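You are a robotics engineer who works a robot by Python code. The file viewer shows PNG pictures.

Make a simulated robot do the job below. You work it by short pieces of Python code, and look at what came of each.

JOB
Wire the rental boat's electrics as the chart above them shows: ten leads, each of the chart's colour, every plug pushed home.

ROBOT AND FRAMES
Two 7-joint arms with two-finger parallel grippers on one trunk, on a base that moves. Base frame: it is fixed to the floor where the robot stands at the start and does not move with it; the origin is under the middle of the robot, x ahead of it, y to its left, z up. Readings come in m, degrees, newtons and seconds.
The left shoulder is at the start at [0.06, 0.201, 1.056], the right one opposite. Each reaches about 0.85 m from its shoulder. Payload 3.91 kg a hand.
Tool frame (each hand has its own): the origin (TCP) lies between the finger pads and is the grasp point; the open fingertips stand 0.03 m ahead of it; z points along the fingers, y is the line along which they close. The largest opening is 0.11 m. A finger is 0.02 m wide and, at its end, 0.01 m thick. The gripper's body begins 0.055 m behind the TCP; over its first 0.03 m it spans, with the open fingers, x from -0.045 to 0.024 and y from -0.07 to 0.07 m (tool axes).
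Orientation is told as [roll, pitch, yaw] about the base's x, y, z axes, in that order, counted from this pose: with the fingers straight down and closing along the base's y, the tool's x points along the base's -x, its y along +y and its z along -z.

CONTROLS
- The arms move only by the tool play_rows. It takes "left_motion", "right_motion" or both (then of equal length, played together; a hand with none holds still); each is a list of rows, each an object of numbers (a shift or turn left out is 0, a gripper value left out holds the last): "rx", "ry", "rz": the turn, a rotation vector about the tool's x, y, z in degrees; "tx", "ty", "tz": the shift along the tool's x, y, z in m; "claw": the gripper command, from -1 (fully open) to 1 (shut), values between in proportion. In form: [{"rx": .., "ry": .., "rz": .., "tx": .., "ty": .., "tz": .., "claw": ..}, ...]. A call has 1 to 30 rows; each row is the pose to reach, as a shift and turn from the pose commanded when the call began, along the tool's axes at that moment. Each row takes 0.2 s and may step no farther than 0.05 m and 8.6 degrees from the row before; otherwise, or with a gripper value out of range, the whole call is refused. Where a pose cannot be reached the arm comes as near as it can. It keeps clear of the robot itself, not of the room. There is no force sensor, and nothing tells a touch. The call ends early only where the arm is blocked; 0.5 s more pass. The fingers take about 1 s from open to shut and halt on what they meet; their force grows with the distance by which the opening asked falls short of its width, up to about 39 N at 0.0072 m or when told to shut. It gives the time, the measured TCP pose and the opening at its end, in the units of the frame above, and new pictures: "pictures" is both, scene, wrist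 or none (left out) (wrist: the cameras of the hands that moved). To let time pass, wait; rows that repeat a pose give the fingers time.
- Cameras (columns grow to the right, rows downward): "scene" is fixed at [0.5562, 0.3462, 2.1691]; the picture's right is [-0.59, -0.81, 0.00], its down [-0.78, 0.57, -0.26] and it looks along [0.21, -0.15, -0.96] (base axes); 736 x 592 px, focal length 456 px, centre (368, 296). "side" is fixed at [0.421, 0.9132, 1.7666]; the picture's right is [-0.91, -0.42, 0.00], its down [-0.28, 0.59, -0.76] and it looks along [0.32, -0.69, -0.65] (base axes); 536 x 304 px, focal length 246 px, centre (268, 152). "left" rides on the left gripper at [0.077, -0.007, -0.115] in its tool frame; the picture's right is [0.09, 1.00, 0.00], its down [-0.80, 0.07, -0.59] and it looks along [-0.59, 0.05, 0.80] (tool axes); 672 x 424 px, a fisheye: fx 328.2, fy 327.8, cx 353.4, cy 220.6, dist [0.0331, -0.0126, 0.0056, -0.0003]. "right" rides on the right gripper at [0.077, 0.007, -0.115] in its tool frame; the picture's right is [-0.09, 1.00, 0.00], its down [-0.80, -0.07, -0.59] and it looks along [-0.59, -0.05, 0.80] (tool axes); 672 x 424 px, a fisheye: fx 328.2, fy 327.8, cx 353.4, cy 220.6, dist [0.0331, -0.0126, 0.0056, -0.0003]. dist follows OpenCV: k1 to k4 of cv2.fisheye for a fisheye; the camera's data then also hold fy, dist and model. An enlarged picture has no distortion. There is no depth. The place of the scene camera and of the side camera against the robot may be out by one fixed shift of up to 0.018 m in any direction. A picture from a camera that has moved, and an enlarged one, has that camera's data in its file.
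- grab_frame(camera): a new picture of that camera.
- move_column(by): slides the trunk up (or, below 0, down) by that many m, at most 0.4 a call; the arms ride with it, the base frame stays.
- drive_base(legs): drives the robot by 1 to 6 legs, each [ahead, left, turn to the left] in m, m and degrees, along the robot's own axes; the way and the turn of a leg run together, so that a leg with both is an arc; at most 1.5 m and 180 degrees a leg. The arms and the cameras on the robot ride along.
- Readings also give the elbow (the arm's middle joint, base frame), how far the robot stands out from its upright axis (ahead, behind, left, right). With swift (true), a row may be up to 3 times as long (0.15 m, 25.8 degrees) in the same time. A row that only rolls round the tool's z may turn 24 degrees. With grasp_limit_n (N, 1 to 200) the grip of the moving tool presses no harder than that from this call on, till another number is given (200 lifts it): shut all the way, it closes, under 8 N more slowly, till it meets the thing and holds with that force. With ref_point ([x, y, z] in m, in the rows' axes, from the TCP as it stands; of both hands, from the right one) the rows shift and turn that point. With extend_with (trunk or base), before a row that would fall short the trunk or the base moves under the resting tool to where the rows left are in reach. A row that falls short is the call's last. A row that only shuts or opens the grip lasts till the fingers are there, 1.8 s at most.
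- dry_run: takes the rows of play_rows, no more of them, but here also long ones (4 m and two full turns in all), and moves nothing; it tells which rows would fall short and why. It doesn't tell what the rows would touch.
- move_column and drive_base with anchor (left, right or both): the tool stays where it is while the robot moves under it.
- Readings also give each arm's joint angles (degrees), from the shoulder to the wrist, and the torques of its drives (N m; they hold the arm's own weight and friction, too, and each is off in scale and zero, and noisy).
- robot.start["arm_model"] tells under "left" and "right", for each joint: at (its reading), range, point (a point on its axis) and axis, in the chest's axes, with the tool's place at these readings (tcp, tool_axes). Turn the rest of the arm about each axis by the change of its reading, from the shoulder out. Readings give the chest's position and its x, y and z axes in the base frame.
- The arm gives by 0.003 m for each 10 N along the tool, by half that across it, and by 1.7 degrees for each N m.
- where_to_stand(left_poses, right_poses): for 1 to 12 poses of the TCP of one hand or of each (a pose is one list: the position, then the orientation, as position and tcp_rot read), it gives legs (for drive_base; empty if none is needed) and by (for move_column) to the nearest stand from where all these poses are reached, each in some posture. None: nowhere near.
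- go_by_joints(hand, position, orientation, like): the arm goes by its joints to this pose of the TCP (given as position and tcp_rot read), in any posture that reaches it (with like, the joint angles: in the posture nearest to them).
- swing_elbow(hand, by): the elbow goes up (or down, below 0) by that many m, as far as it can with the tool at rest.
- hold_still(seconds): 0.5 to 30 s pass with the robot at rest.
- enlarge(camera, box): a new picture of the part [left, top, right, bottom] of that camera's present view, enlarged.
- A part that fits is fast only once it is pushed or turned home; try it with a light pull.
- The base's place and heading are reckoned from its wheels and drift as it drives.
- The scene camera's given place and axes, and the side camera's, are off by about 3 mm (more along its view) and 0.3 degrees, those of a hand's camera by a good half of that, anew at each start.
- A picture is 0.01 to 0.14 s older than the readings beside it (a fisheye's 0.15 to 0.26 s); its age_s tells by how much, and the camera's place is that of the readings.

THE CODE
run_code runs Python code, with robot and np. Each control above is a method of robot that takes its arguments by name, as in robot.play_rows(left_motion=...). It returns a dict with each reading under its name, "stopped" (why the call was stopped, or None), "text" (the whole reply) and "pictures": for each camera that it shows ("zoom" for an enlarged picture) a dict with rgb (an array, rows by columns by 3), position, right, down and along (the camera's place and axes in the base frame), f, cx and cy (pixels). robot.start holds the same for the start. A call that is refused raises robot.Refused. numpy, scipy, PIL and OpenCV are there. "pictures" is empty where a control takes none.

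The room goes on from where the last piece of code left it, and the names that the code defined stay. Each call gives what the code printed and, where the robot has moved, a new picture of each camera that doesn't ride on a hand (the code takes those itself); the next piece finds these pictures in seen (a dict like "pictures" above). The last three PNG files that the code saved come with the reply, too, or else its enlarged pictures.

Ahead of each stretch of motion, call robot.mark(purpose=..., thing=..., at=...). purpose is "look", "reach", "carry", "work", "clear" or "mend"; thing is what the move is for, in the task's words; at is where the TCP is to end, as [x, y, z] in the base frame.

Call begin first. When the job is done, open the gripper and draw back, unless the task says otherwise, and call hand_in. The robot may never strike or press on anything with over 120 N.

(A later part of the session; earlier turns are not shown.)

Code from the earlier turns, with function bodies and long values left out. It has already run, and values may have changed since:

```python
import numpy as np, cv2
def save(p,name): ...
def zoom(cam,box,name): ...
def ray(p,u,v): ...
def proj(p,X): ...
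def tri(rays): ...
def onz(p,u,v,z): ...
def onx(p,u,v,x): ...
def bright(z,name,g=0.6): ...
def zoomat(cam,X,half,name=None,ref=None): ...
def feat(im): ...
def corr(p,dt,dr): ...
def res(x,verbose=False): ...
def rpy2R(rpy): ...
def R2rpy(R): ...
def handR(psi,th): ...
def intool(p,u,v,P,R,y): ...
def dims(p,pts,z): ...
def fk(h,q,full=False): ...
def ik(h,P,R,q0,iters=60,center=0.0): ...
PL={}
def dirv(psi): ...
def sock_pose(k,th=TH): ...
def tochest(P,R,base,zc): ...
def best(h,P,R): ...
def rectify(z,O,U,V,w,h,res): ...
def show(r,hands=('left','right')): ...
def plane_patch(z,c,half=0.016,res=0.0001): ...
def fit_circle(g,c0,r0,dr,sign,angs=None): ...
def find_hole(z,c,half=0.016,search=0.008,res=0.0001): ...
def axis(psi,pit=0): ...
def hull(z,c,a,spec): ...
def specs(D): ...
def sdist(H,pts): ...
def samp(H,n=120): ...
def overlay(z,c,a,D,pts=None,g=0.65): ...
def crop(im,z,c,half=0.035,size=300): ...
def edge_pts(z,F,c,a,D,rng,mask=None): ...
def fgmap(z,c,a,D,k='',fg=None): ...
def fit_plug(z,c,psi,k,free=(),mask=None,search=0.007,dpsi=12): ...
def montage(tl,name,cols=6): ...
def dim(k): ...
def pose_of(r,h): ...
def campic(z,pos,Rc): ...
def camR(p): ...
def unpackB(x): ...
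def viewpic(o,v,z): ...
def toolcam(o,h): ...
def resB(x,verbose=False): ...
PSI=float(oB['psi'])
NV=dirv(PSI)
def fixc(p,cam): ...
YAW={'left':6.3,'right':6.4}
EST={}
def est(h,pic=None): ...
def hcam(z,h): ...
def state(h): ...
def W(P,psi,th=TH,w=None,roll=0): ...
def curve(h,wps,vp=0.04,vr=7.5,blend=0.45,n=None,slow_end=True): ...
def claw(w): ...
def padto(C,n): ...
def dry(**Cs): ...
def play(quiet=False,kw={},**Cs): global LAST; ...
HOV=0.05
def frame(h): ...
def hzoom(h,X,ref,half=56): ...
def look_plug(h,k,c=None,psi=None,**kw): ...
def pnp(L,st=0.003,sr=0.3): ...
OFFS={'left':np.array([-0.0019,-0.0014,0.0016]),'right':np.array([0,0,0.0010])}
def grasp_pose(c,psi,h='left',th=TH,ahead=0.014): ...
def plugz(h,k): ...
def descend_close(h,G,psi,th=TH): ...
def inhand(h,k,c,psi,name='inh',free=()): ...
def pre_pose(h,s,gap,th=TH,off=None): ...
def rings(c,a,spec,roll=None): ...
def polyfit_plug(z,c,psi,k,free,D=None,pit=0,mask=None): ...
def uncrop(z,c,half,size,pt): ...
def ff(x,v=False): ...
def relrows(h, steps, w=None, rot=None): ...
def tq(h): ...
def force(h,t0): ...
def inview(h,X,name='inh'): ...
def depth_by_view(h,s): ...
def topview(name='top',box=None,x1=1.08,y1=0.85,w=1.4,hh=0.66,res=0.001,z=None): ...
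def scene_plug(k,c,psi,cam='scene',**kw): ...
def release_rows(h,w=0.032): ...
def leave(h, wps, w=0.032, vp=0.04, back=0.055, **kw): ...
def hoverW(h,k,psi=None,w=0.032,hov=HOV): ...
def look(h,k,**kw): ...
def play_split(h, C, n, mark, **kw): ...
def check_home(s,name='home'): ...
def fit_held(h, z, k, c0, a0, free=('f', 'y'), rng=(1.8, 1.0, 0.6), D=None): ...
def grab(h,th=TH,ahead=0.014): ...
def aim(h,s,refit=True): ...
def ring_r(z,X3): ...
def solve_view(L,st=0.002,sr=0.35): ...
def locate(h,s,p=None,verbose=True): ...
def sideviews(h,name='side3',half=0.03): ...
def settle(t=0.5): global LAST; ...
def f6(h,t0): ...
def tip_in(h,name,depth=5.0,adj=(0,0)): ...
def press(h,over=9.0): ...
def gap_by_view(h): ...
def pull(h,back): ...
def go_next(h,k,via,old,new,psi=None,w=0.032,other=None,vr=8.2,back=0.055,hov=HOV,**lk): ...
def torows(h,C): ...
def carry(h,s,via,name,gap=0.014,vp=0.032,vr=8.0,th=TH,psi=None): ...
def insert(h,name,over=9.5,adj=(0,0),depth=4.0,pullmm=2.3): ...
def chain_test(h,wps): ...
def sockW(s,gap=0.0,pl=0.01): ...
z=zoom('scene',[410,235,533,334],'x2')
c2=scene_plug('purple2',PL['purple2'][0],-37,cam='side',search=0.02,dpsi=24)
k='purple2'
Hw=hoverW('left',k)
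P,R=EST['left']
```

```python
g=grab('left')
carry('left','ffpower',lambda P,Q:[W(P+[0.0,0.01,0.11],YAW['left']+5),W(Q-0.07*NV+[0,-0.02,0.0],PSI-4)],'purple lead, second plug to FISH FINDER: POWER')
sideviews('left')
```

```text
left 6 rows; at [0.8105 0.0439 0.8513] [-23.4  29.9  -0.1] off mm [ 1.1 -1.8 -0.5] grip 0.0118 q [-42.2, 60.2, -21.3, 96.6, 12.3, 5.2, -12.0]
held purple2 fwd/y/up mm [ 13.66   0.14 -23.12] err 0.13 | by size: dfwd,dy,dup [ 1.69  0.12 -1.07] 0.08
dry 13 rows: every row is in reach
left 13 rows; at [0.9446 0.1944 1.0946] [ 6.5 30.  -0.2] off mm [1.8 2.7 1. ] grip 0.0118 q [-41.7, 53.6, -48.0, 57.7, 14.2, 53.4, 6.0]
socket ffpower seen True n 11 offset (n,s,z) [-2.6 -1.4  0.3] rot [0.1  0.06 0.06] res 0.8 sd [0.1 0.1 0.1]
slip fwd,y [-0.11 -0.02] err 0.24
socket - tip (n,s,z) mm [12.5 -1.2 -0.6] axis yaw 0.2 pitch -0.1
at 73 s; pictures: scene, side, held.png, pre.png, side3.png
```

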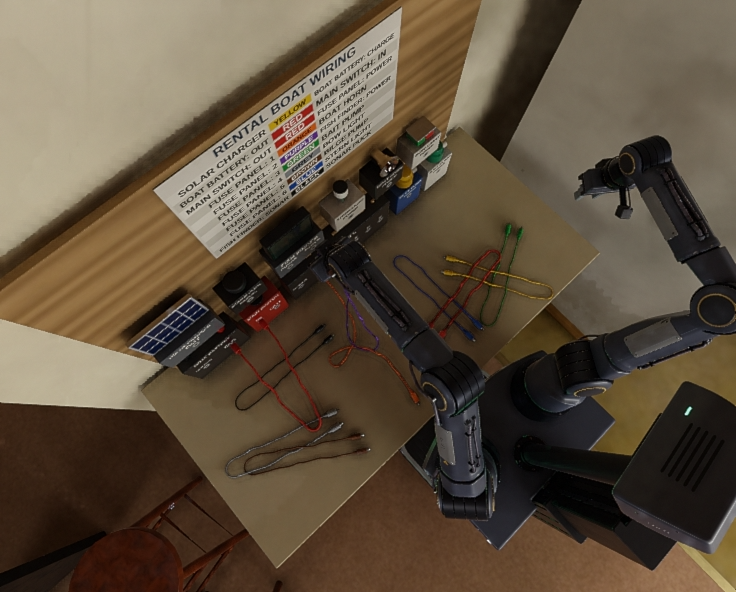

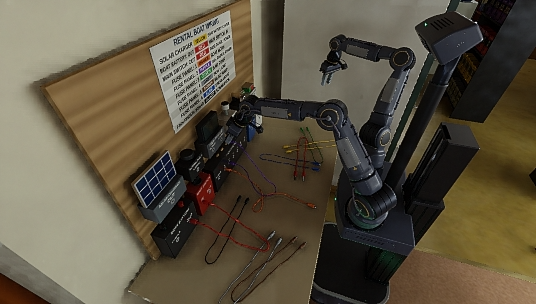

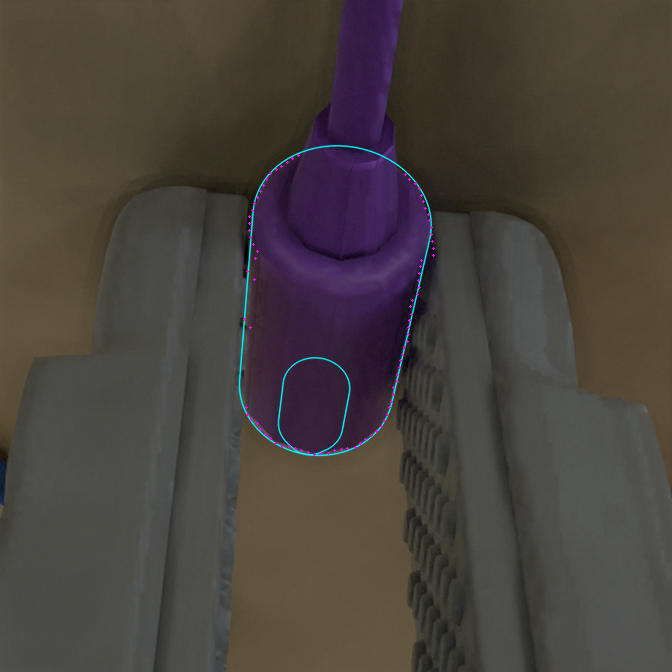

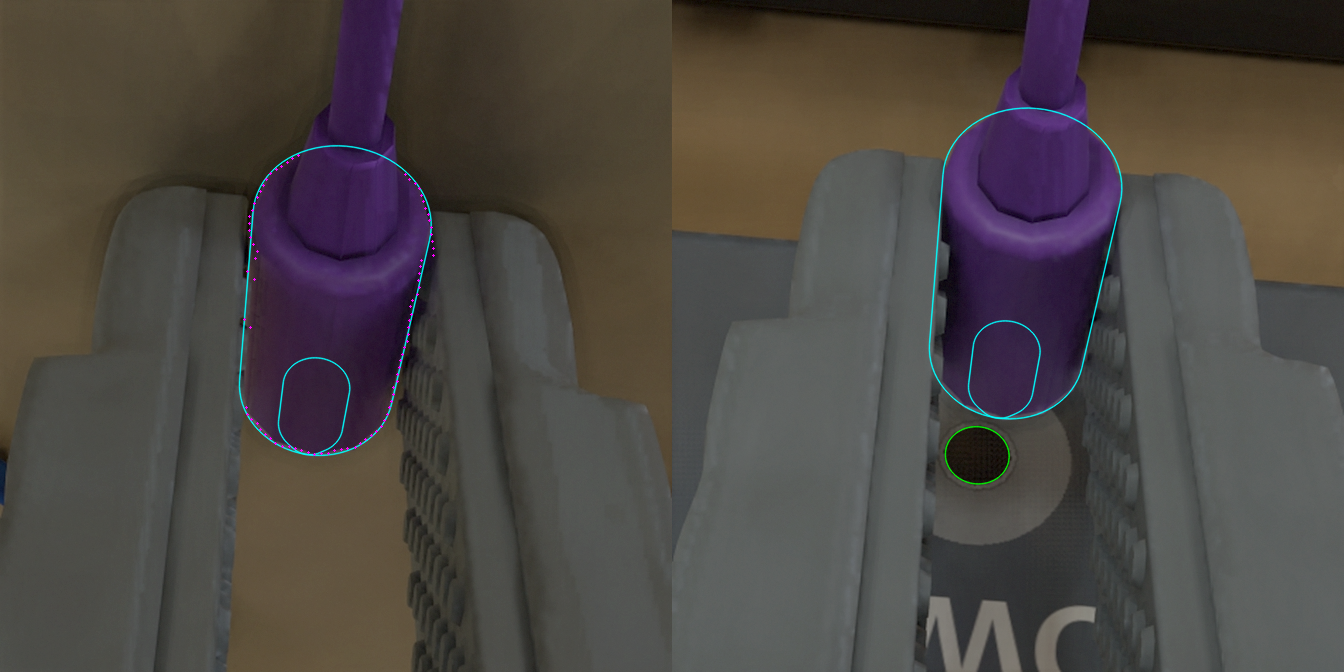

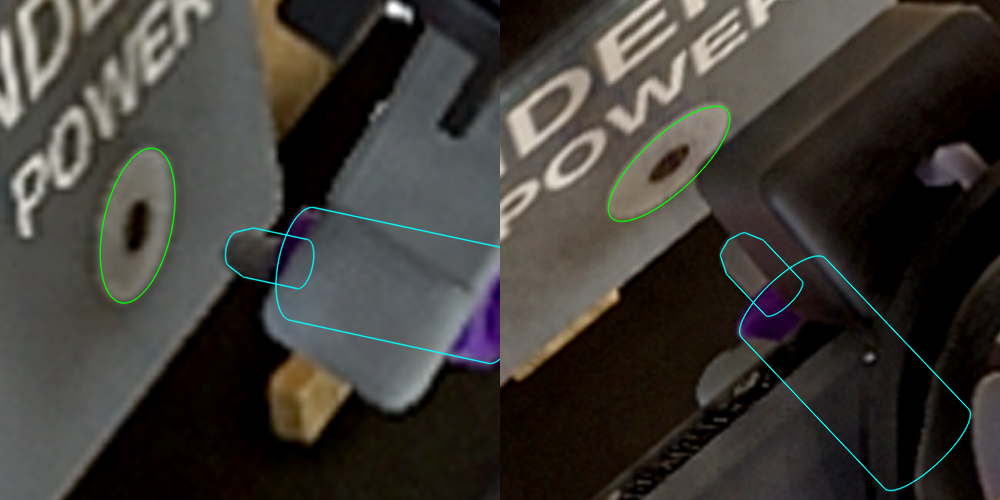

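```python
OFFS['left']=np.array([-0.0022,-0.002,0.0007])
insert('left','purple lead, second plug into FISH FINDER: POWER',pullmm=2.8)
topview(box=[170,200,620,560]);
PL['redR2']=scene_plug('redR2',PL['redR2'][0],107,cam='side')
```

```text
tip in: moved [15.8 -0.9 -0.6] of 16.5 force [ 2.9 -1.   1.3] dtau [-0.52 -0.54  0.09 -1.24 -0.08 -0.66  0.01]
press: force [21.5 -1.4  2.2] dtau [ 1.77 -1.56 -0.64 -4.23 -0.04 -4.62 -0.02] tilt 28.4
pull: force [-6.4 -1.4  1.4] dtau [-1.88 -0.71  1.3   0.75  0.34  0.54 -0.03] tilt 30.0
socket ffpower seen False n 6 offset (n,s,z) [-2.5 -1.5  1.1] rot [0.   0.49 0.02] res 0.6 sd [0.2 0.2 0.1]
face - socket (n,s,z) mm [-0.  -0.2 -0.2] slip [-0.1  0.1]
redR2 side [0.6403 0.0238 0.8292] 107.8 err 0.19 97
at 76 s; pictures: scene, side, seat.png, top.png, sp_redR2.png
```

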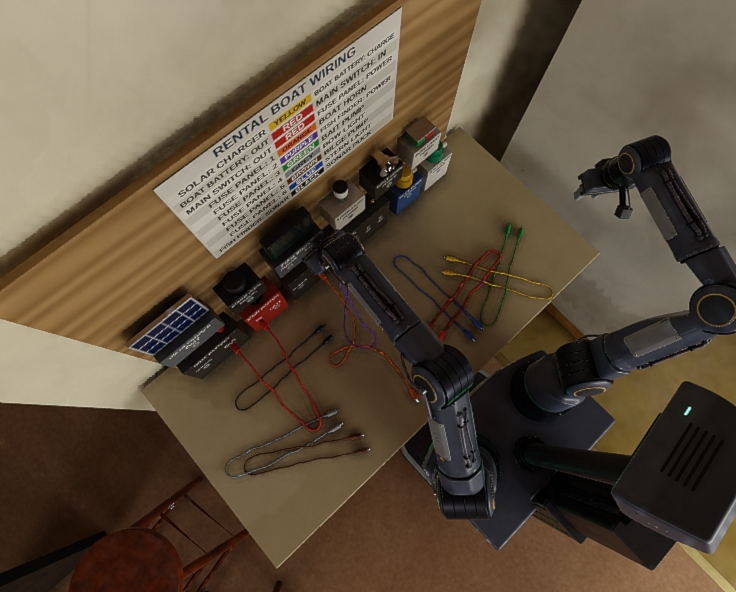

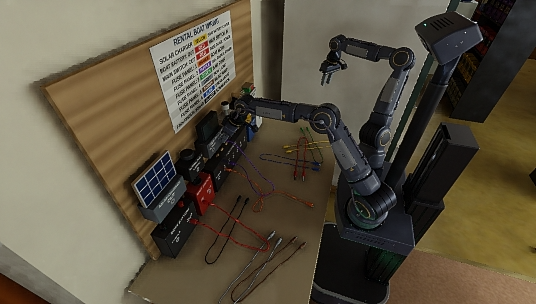

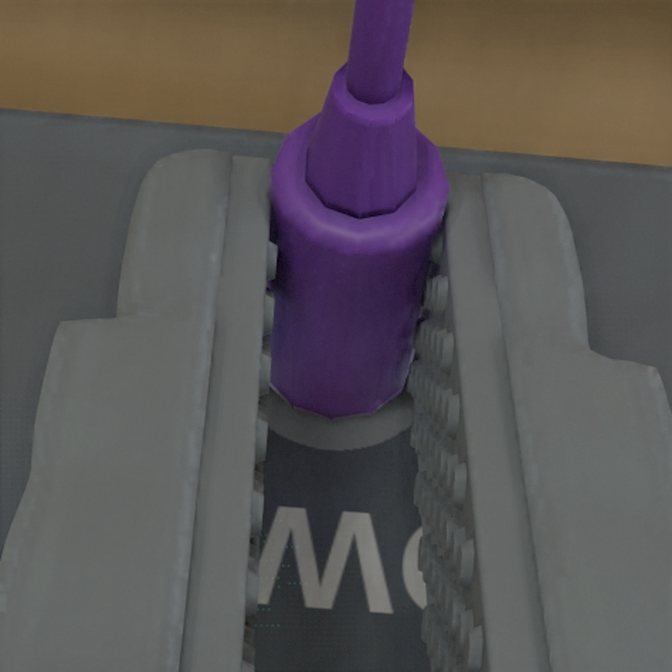

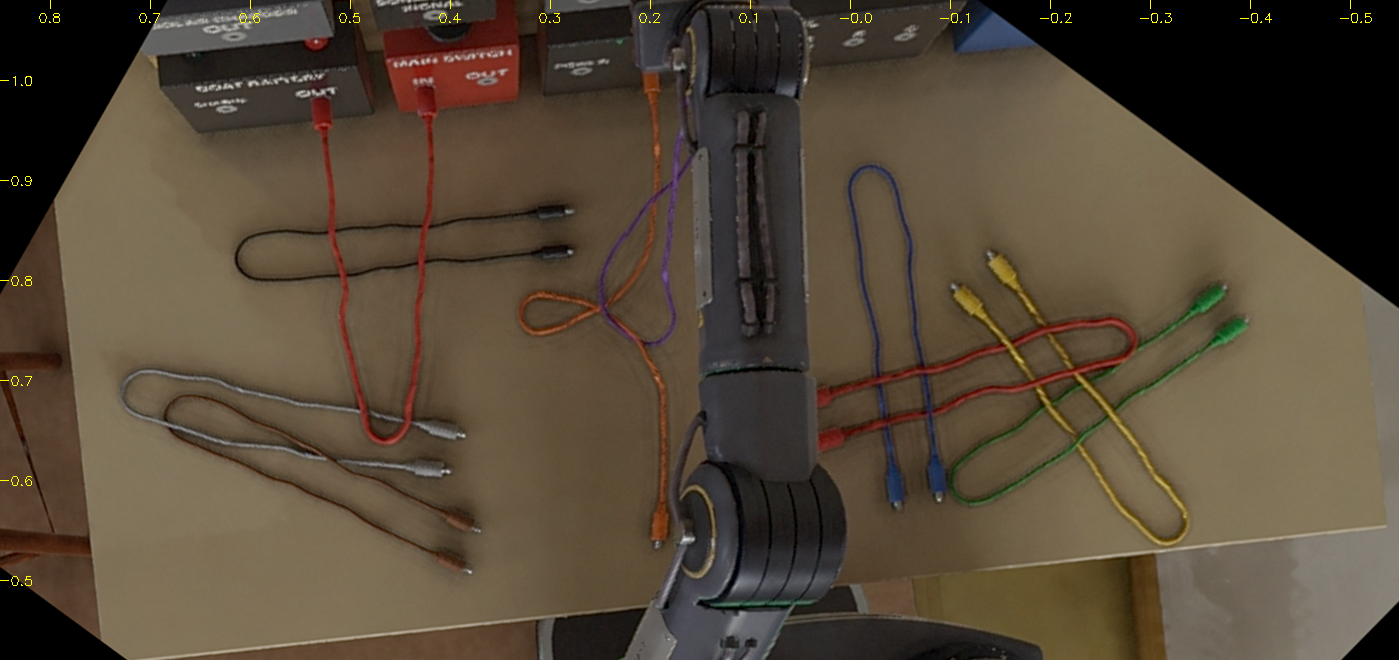

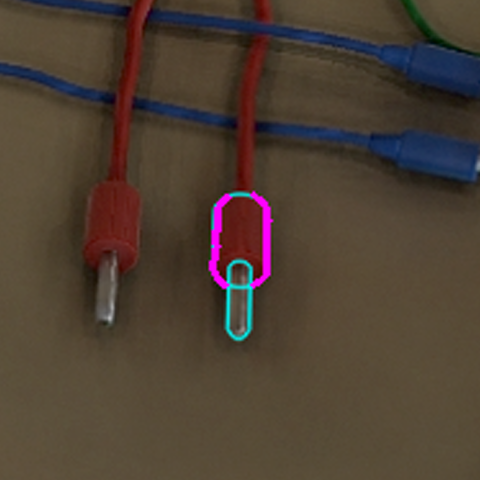

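```python
k='redR2'; Hw=hoverW('left',k); P,R=EST['left']
r=chain_test('left',[W(P-R[:,2]*0.055,PSI),W([0.74,0.08,1.11],55),Hw,W(Hw[:3]-[0,0,HOV],Hw[3]),W(Hw[:3]+[0,0.02,0.09],Hw[3]),W([0.70,0.26,1.0],55),sockW('swout',0.05,0.03),sockW('swout')])
if 'every row' in r['text']:
    f=go_next('left',k,lambda Hw:[W([0.76,0.09,1.12],50),W(Hw[:3]+[0.01,0.01,0.06],Hw[3]-12)],'purple lead, second plug','second red lead, first plug')
    check_home('ffpower')
```

```text
segment ends [ 1  6 11 12 15 20 25 27]
dry 27 rows: every row is in reach
dry 15 rows: every row is in reach
left 15 rows; at [0.6405 0.0109 0.903 ] [107.4  29.8  -0.2] off mm [-1.8  2.5  1.1] grip 0.032 q [-85.7, 87.8, -66.5, 82.4, 35.9, 83.8, 120.0]
redR2 at [0.6371 0.0227 0.8299] psi 106.3 moved mm [-1.   0.9  0. ] err 0.15 98 pit 0.0 {'r': 8.8, 'L': 26.0, 'pr': 3.5, 'pl': 30.0}
at 81 s; pictures: scene, side, look.png, home.png
```

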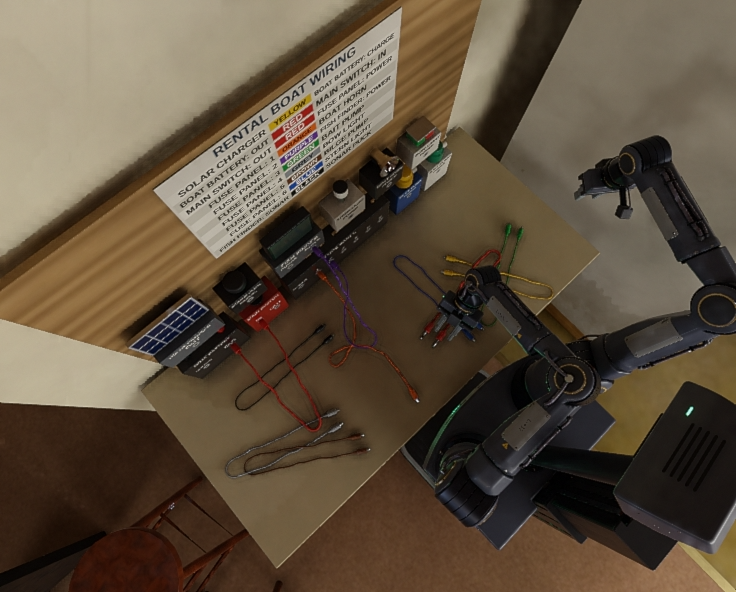

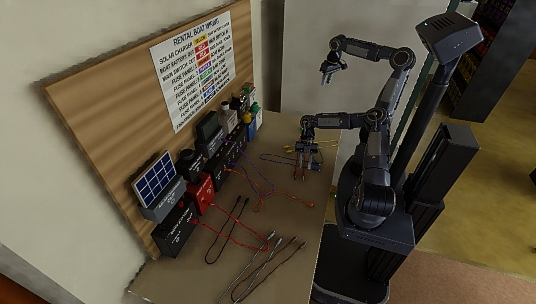

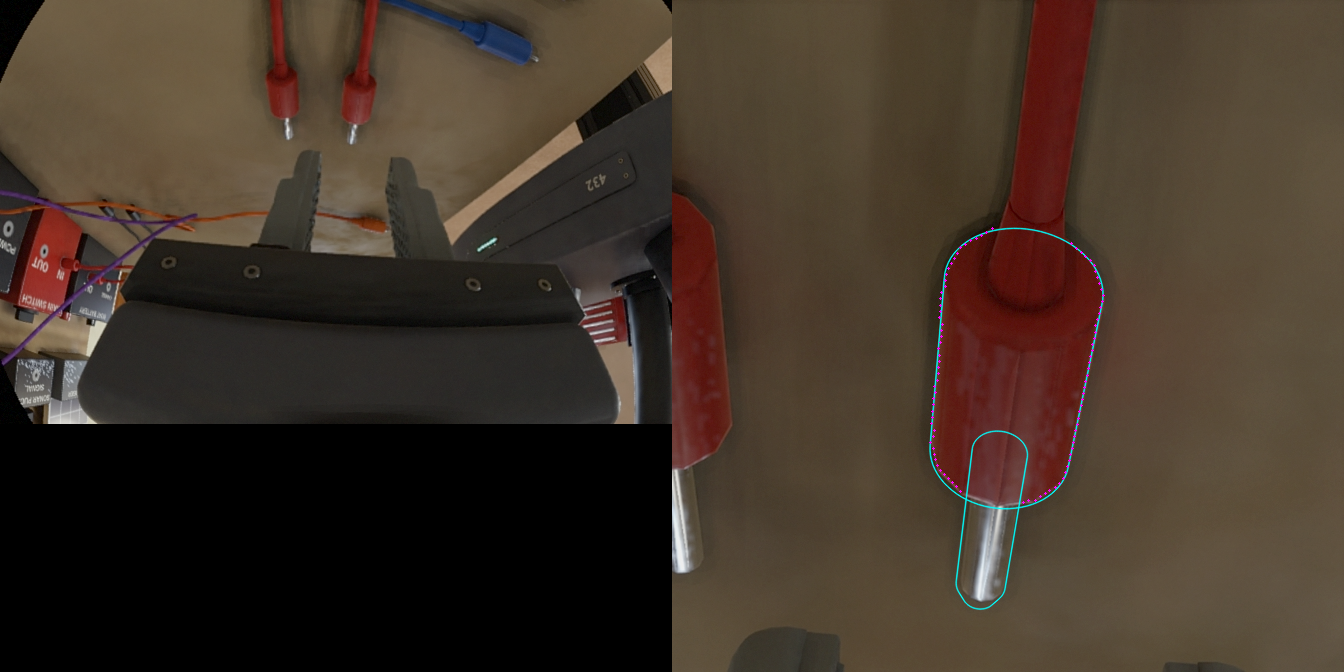

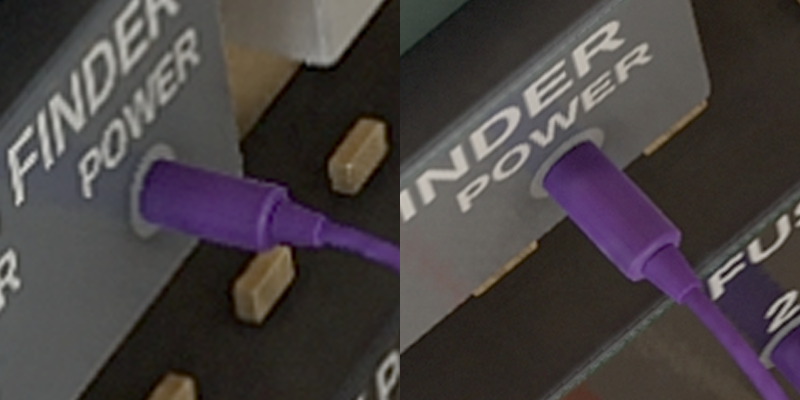

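```python
g=grab('left')
carry('left','swout',lambda P,Q:[W(P+[0.0,0.0,0.19],YAW['left']-5),W([0.68,0.27,1.03],55),W(Q-0.08*NV+[0,0.0,0.03],PSI+8)],'second red lead, first plug to MAIN SWITCH: OUT',vp=0.03)
sideviews('left')
topview(box=[170,200,620,560]);
```

```text
left 6 rows; at [0.6412 0.0085 0.8518] [106.5  30.1   0.1] off mm [ 0.2 -0.8 -0.1] grip 0.0162 q [-84.3, 93.0, -63.6, 81.5, 39.0, 79.5, 120.5]
held redR2 fwd/y/up mm [ 16.38   0.28 -22.  ] err 0.21 | by size: dfwd,dy,dup [ 2.19  0.15 -1.51] 0.12
dry 24 rows: every row is in reach
left 24 rows; at [0.903  0.3529 0.9128] [ 6.3 30.1  0. ] off mm [0.5 1.5 0.2] grip 0.0162 q [-11.3, 48.0, -22.0, 82.2, -3.9, 20.6, -1.7]
socket swout seen True n 5 offset (n,s,z) [-2.  -1.9  1.3] rot [0.12 0.07 0.1 ] res 0.6 sd [0.4 0.2 1. ]
slip fwd,y [-0.29 -0.  ] err 0.28
socket - tip (n,s,z) mm [14.9 -1.7  0.6] axis yaw 0.1 pitch 0.1
at 89 s; pictures: scene, side, pre.png, side3.png, top.png
```

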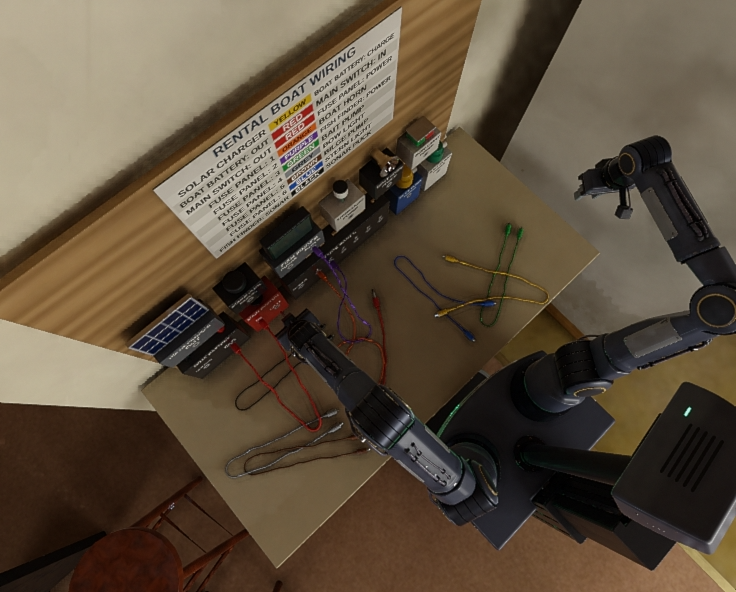

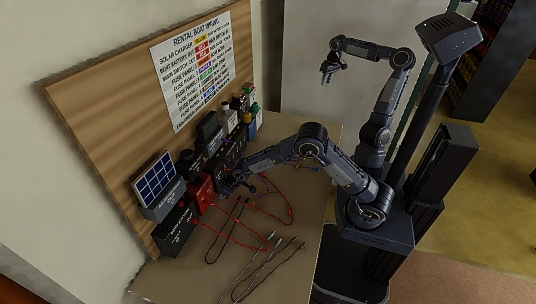

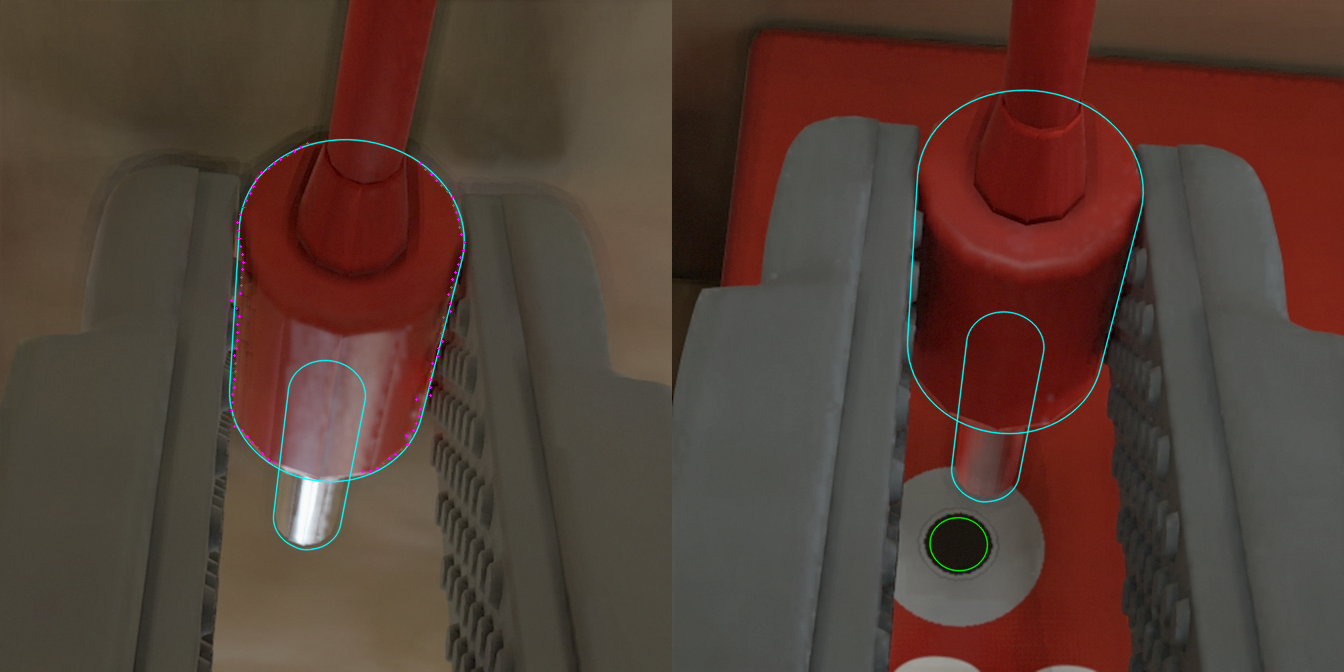

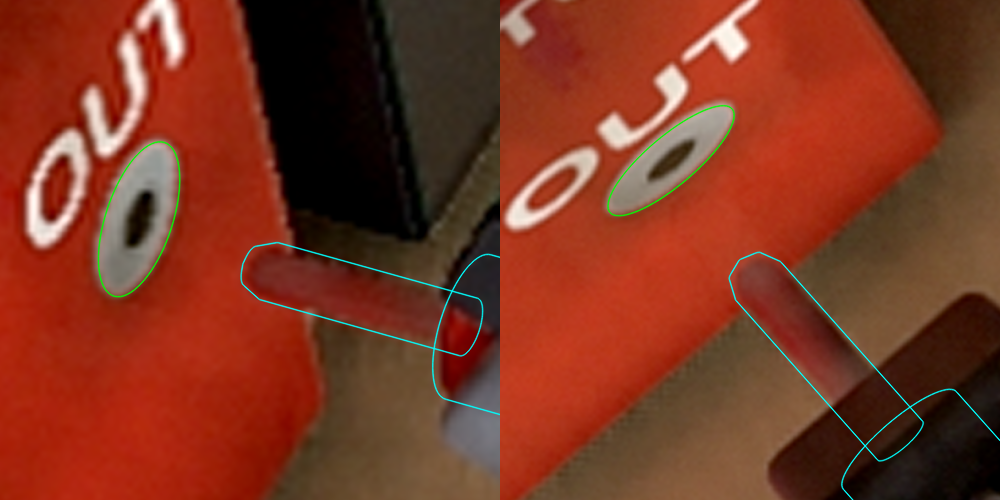

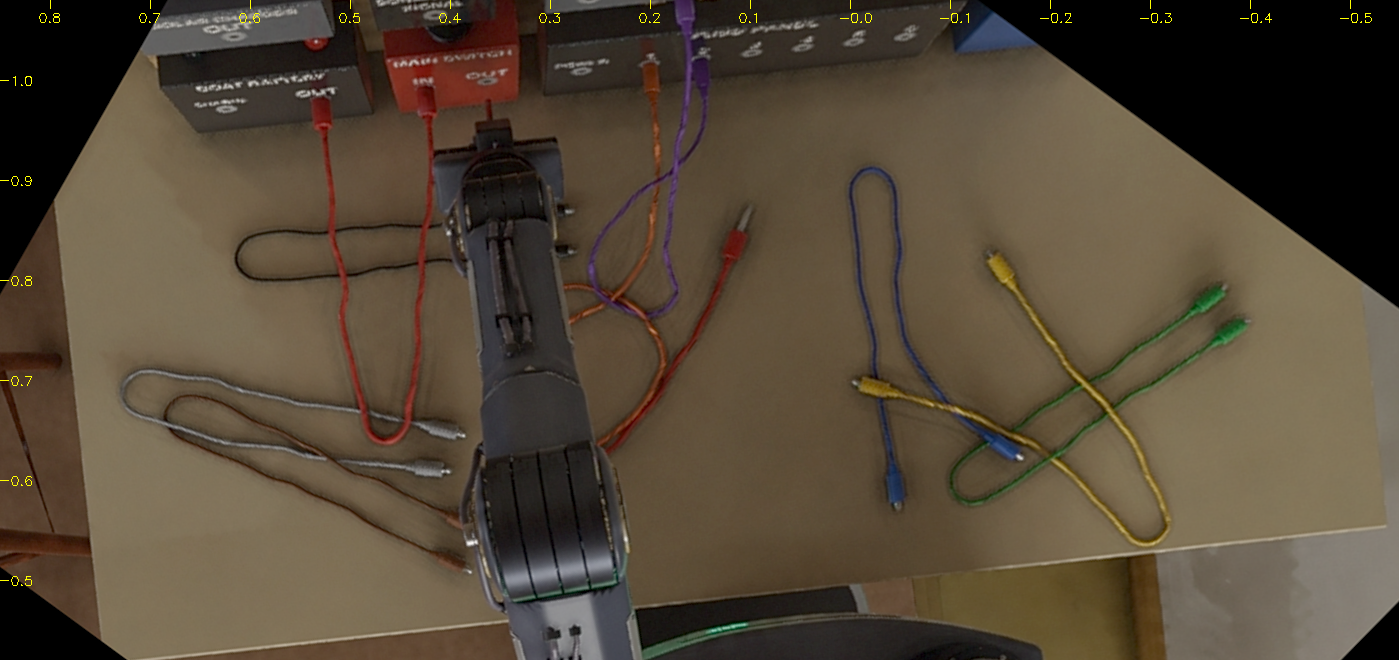

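```python
insert('left','second red lead, first plug into MAIN SWITCH: OUT',pullmm=2.8,depth=5)
topview(box=[170,200,620,560]);
PL['redR1']=scene_plug('redR1',[0.835,0.115],-20)
```

```text
tip in: moved [18.8 -0.9 -0.4] of 19.9 force [ 2.3 -1.1 -0.7] dtau [-1.1   0.48  0.09 -0.68  0.08 -0.04 -0.01]
press: force [20.1 -0.   4. ] dtau [-2.31 -4.86  1.05 -8.24  0.19 -4.04 -0.04] tilt 28.6
pull: force [-9.6 -2.   3.3] dtau [-1.1  -0.36  0.73  2.24  0.2   1.3  -0.06] tilt 30.5
socket swout seen False n 1 offset (n,s,z) [-1.8 -0.9  1.2] rot [-0.02  0.05 -0.07] res 0.0 sd [1.8 1.3 1.3]
face - socket (n,s,z) mm [ 1.3  0.2 -0.2] slip [-0.6  0. ]
redR1 scene [0.8353 0.1115 0.8292] -26.7 err 0.17 96
at 93 s; pictures: scene, side, seat.png, top.png, sp_redR1.png
```

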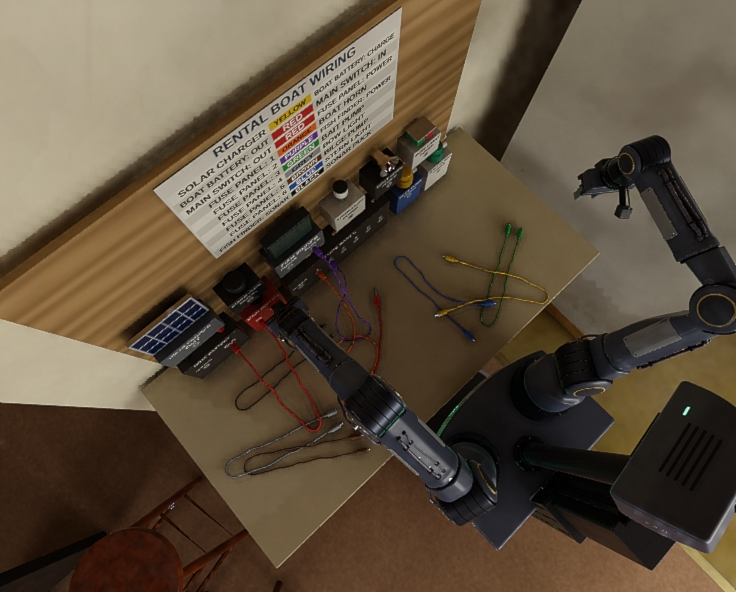

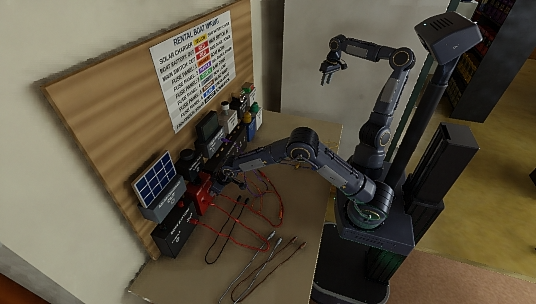

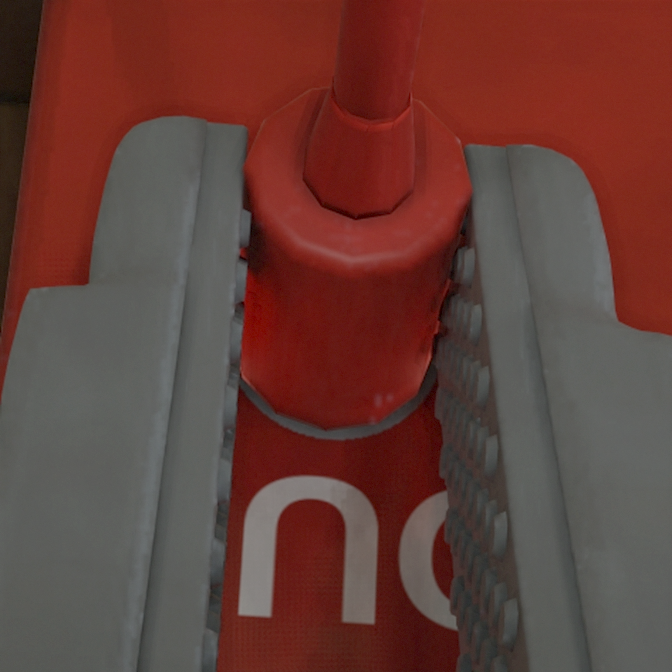

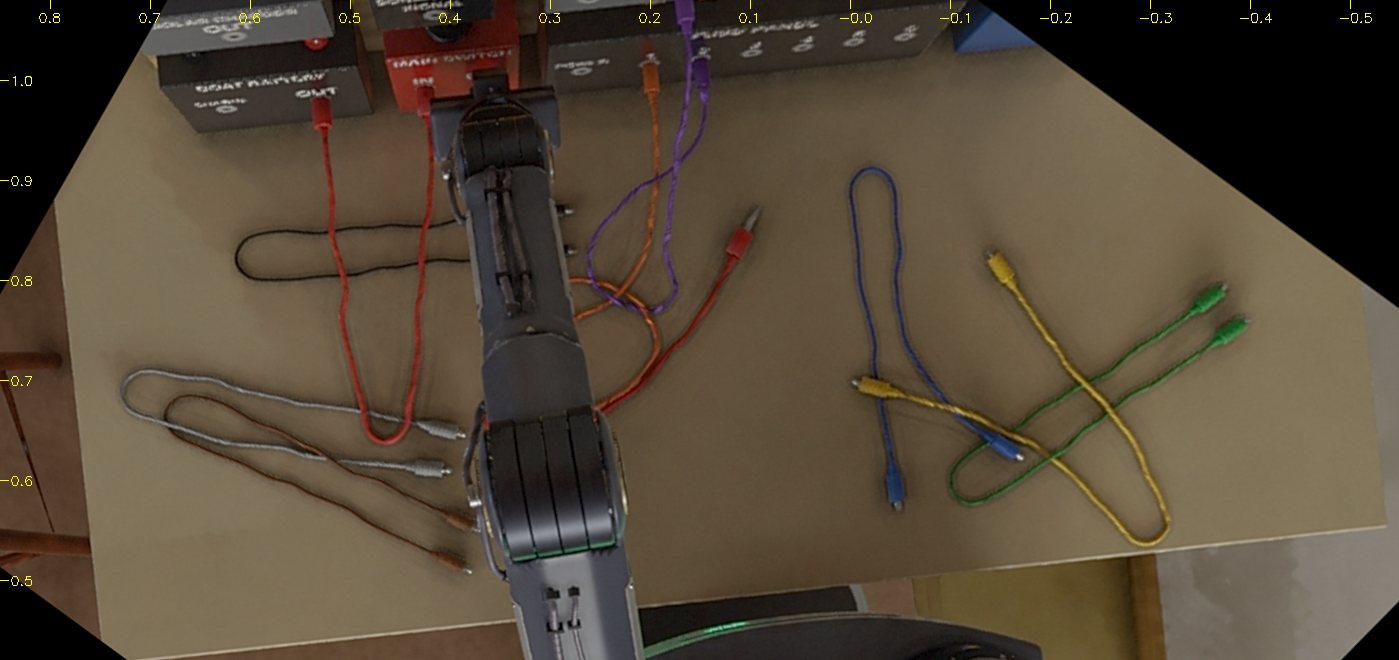

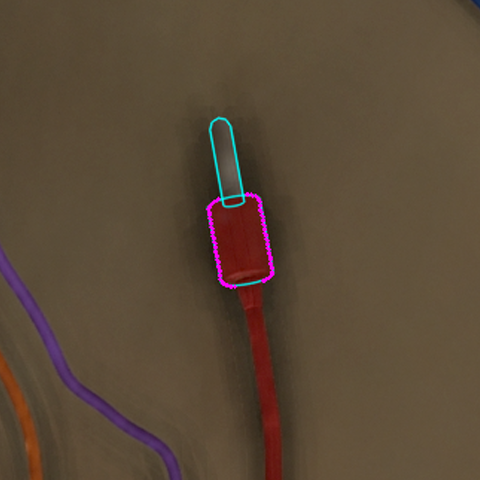

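```python
f=go_next('left','redR1',lambda Hw:[W([0.79,0.30,1.01],0),W([0.76,0.15,1.0],-20)],'second red lead, first plug','second red lead, second plug')
check_home('swout'); topview(box=[170,200,620,560]);
```

```text
dry 13 rows: every row is in reach
left 13 rows; at [0.8173 0.1169 0.9046] [-27.   29.8   0.1] off mm [-3.3  1.1  2.7] grip 0.0322 q [-27.2, 46.7, -11.3, 99.8, -13.0, 12.0, -4.5]
redR1 at [0.8321 0.1097 0.8299] psi -26.7 moved mm [-0.9  0.2  0. ] err 0.14 97 pit 0.0 {'r': 8.8, 'L': 26.0, 'pr': 3.5, 'pl': 30.0}
at 98 s; pictures: scene, side, look.png, home.png, top.png
```

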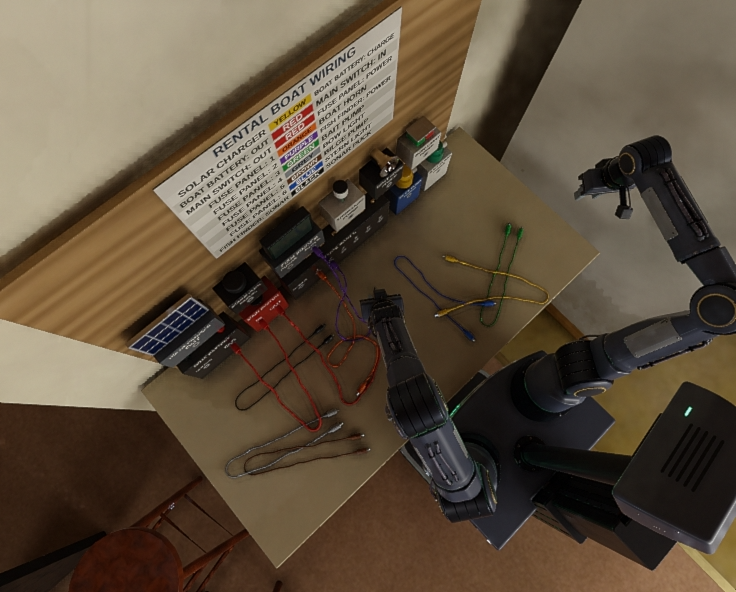

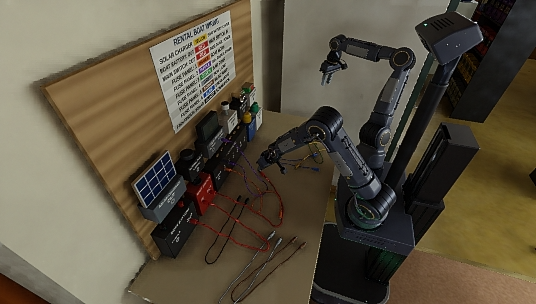

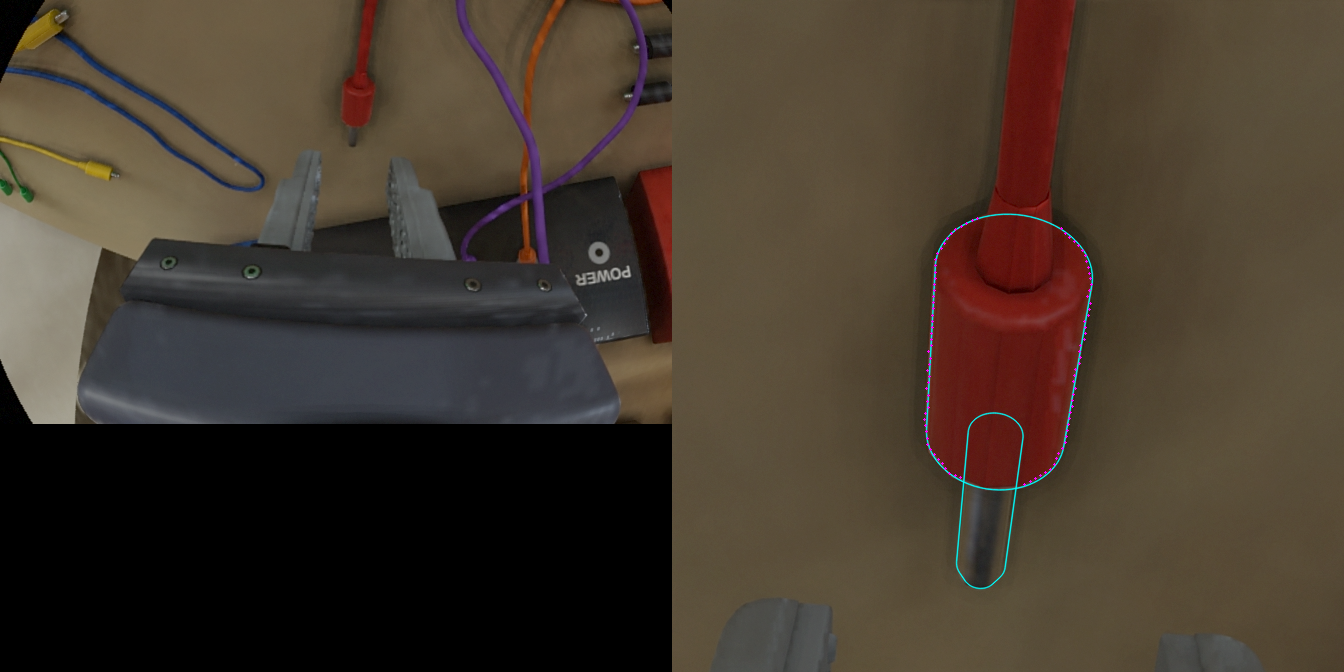

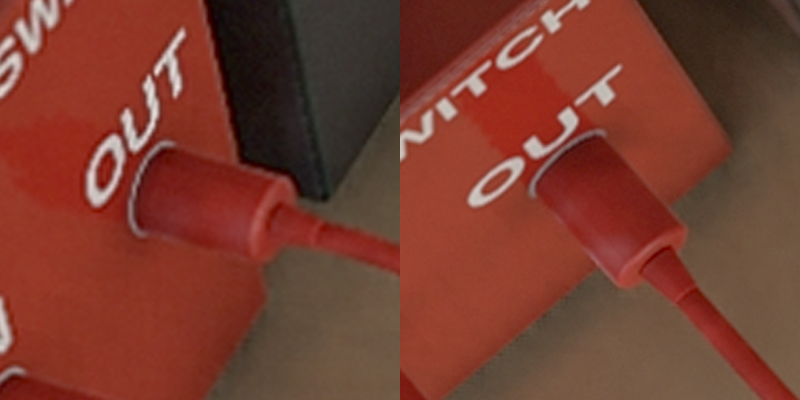

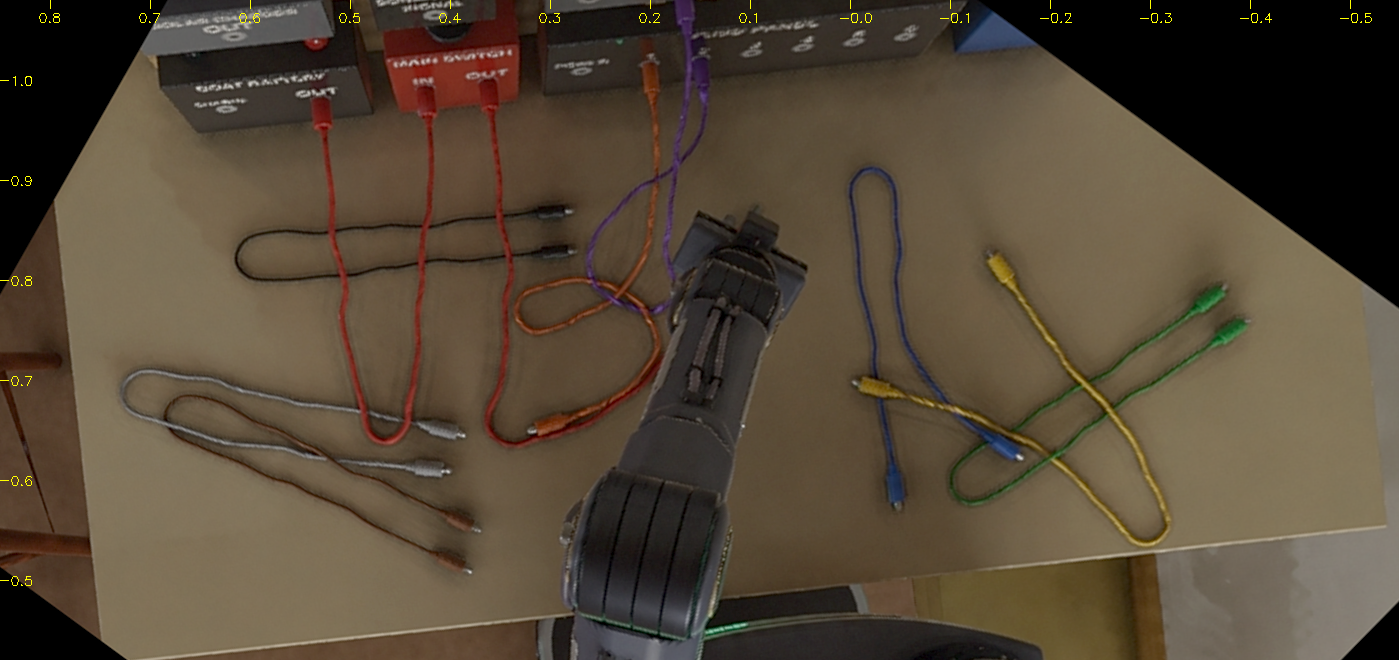

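```python
g=grab('left')
carry('left','fpp',lambda P,Q:[W(P+[-0.03,0.0,0.10],YAW['left']),W([0.745,0.2,0.985],-10),W([0.79,0.275,0.965],0),W(Q-0.045*NV+[0,0.003,0.01],PSI-1)],'second red lead, second plug to FUSE PANEL: POWER',vp=0.03)
sideviews('left')
topview(box=[170,200,620,560]);
```

```text
left 7 rows; at [0.8222 0.1139 0.8511] [-26.4  30.2   0.1] off mm [ 2.6 -2.  -0.8] grip 0.0166 q [-25.8, 54.1, -12.1, 99.2, -13.0, 4.5, -4.1]
held redR1 fwd/y/up mm [ 13.68   0.22 -21.4 ] err 0.19 | by size: dfwd,dy,dup [ 1.94  0.13 -1.32] 0.14
dry 15 rows: every row is in reach
left 15 rows; at [0.9139 0.264  0.912 ] [ 6.  29.7 -0.1] off mm [-0.8  1.6 -0. ] grip 0.0166 q [-23.9, 53.6, -27.2, 80.8, -3.8, 21.6, 9.5]
socket fpp seen True n 3 offset (n,s,z) [-3.3 -0.9  1.5] rot [0.06 0.04 0.16] res 0.2 sd [0.6 0.4 1. ]
slip fwd,y [-0.12  0.12] err 0.17
socket - tip (n,s,z) mm [14.  -0.1  1.4] axis yaw -0.3 pitch -0.3
at 104 s; pictures: scene, side, pre.png, side3.png, top.png
```

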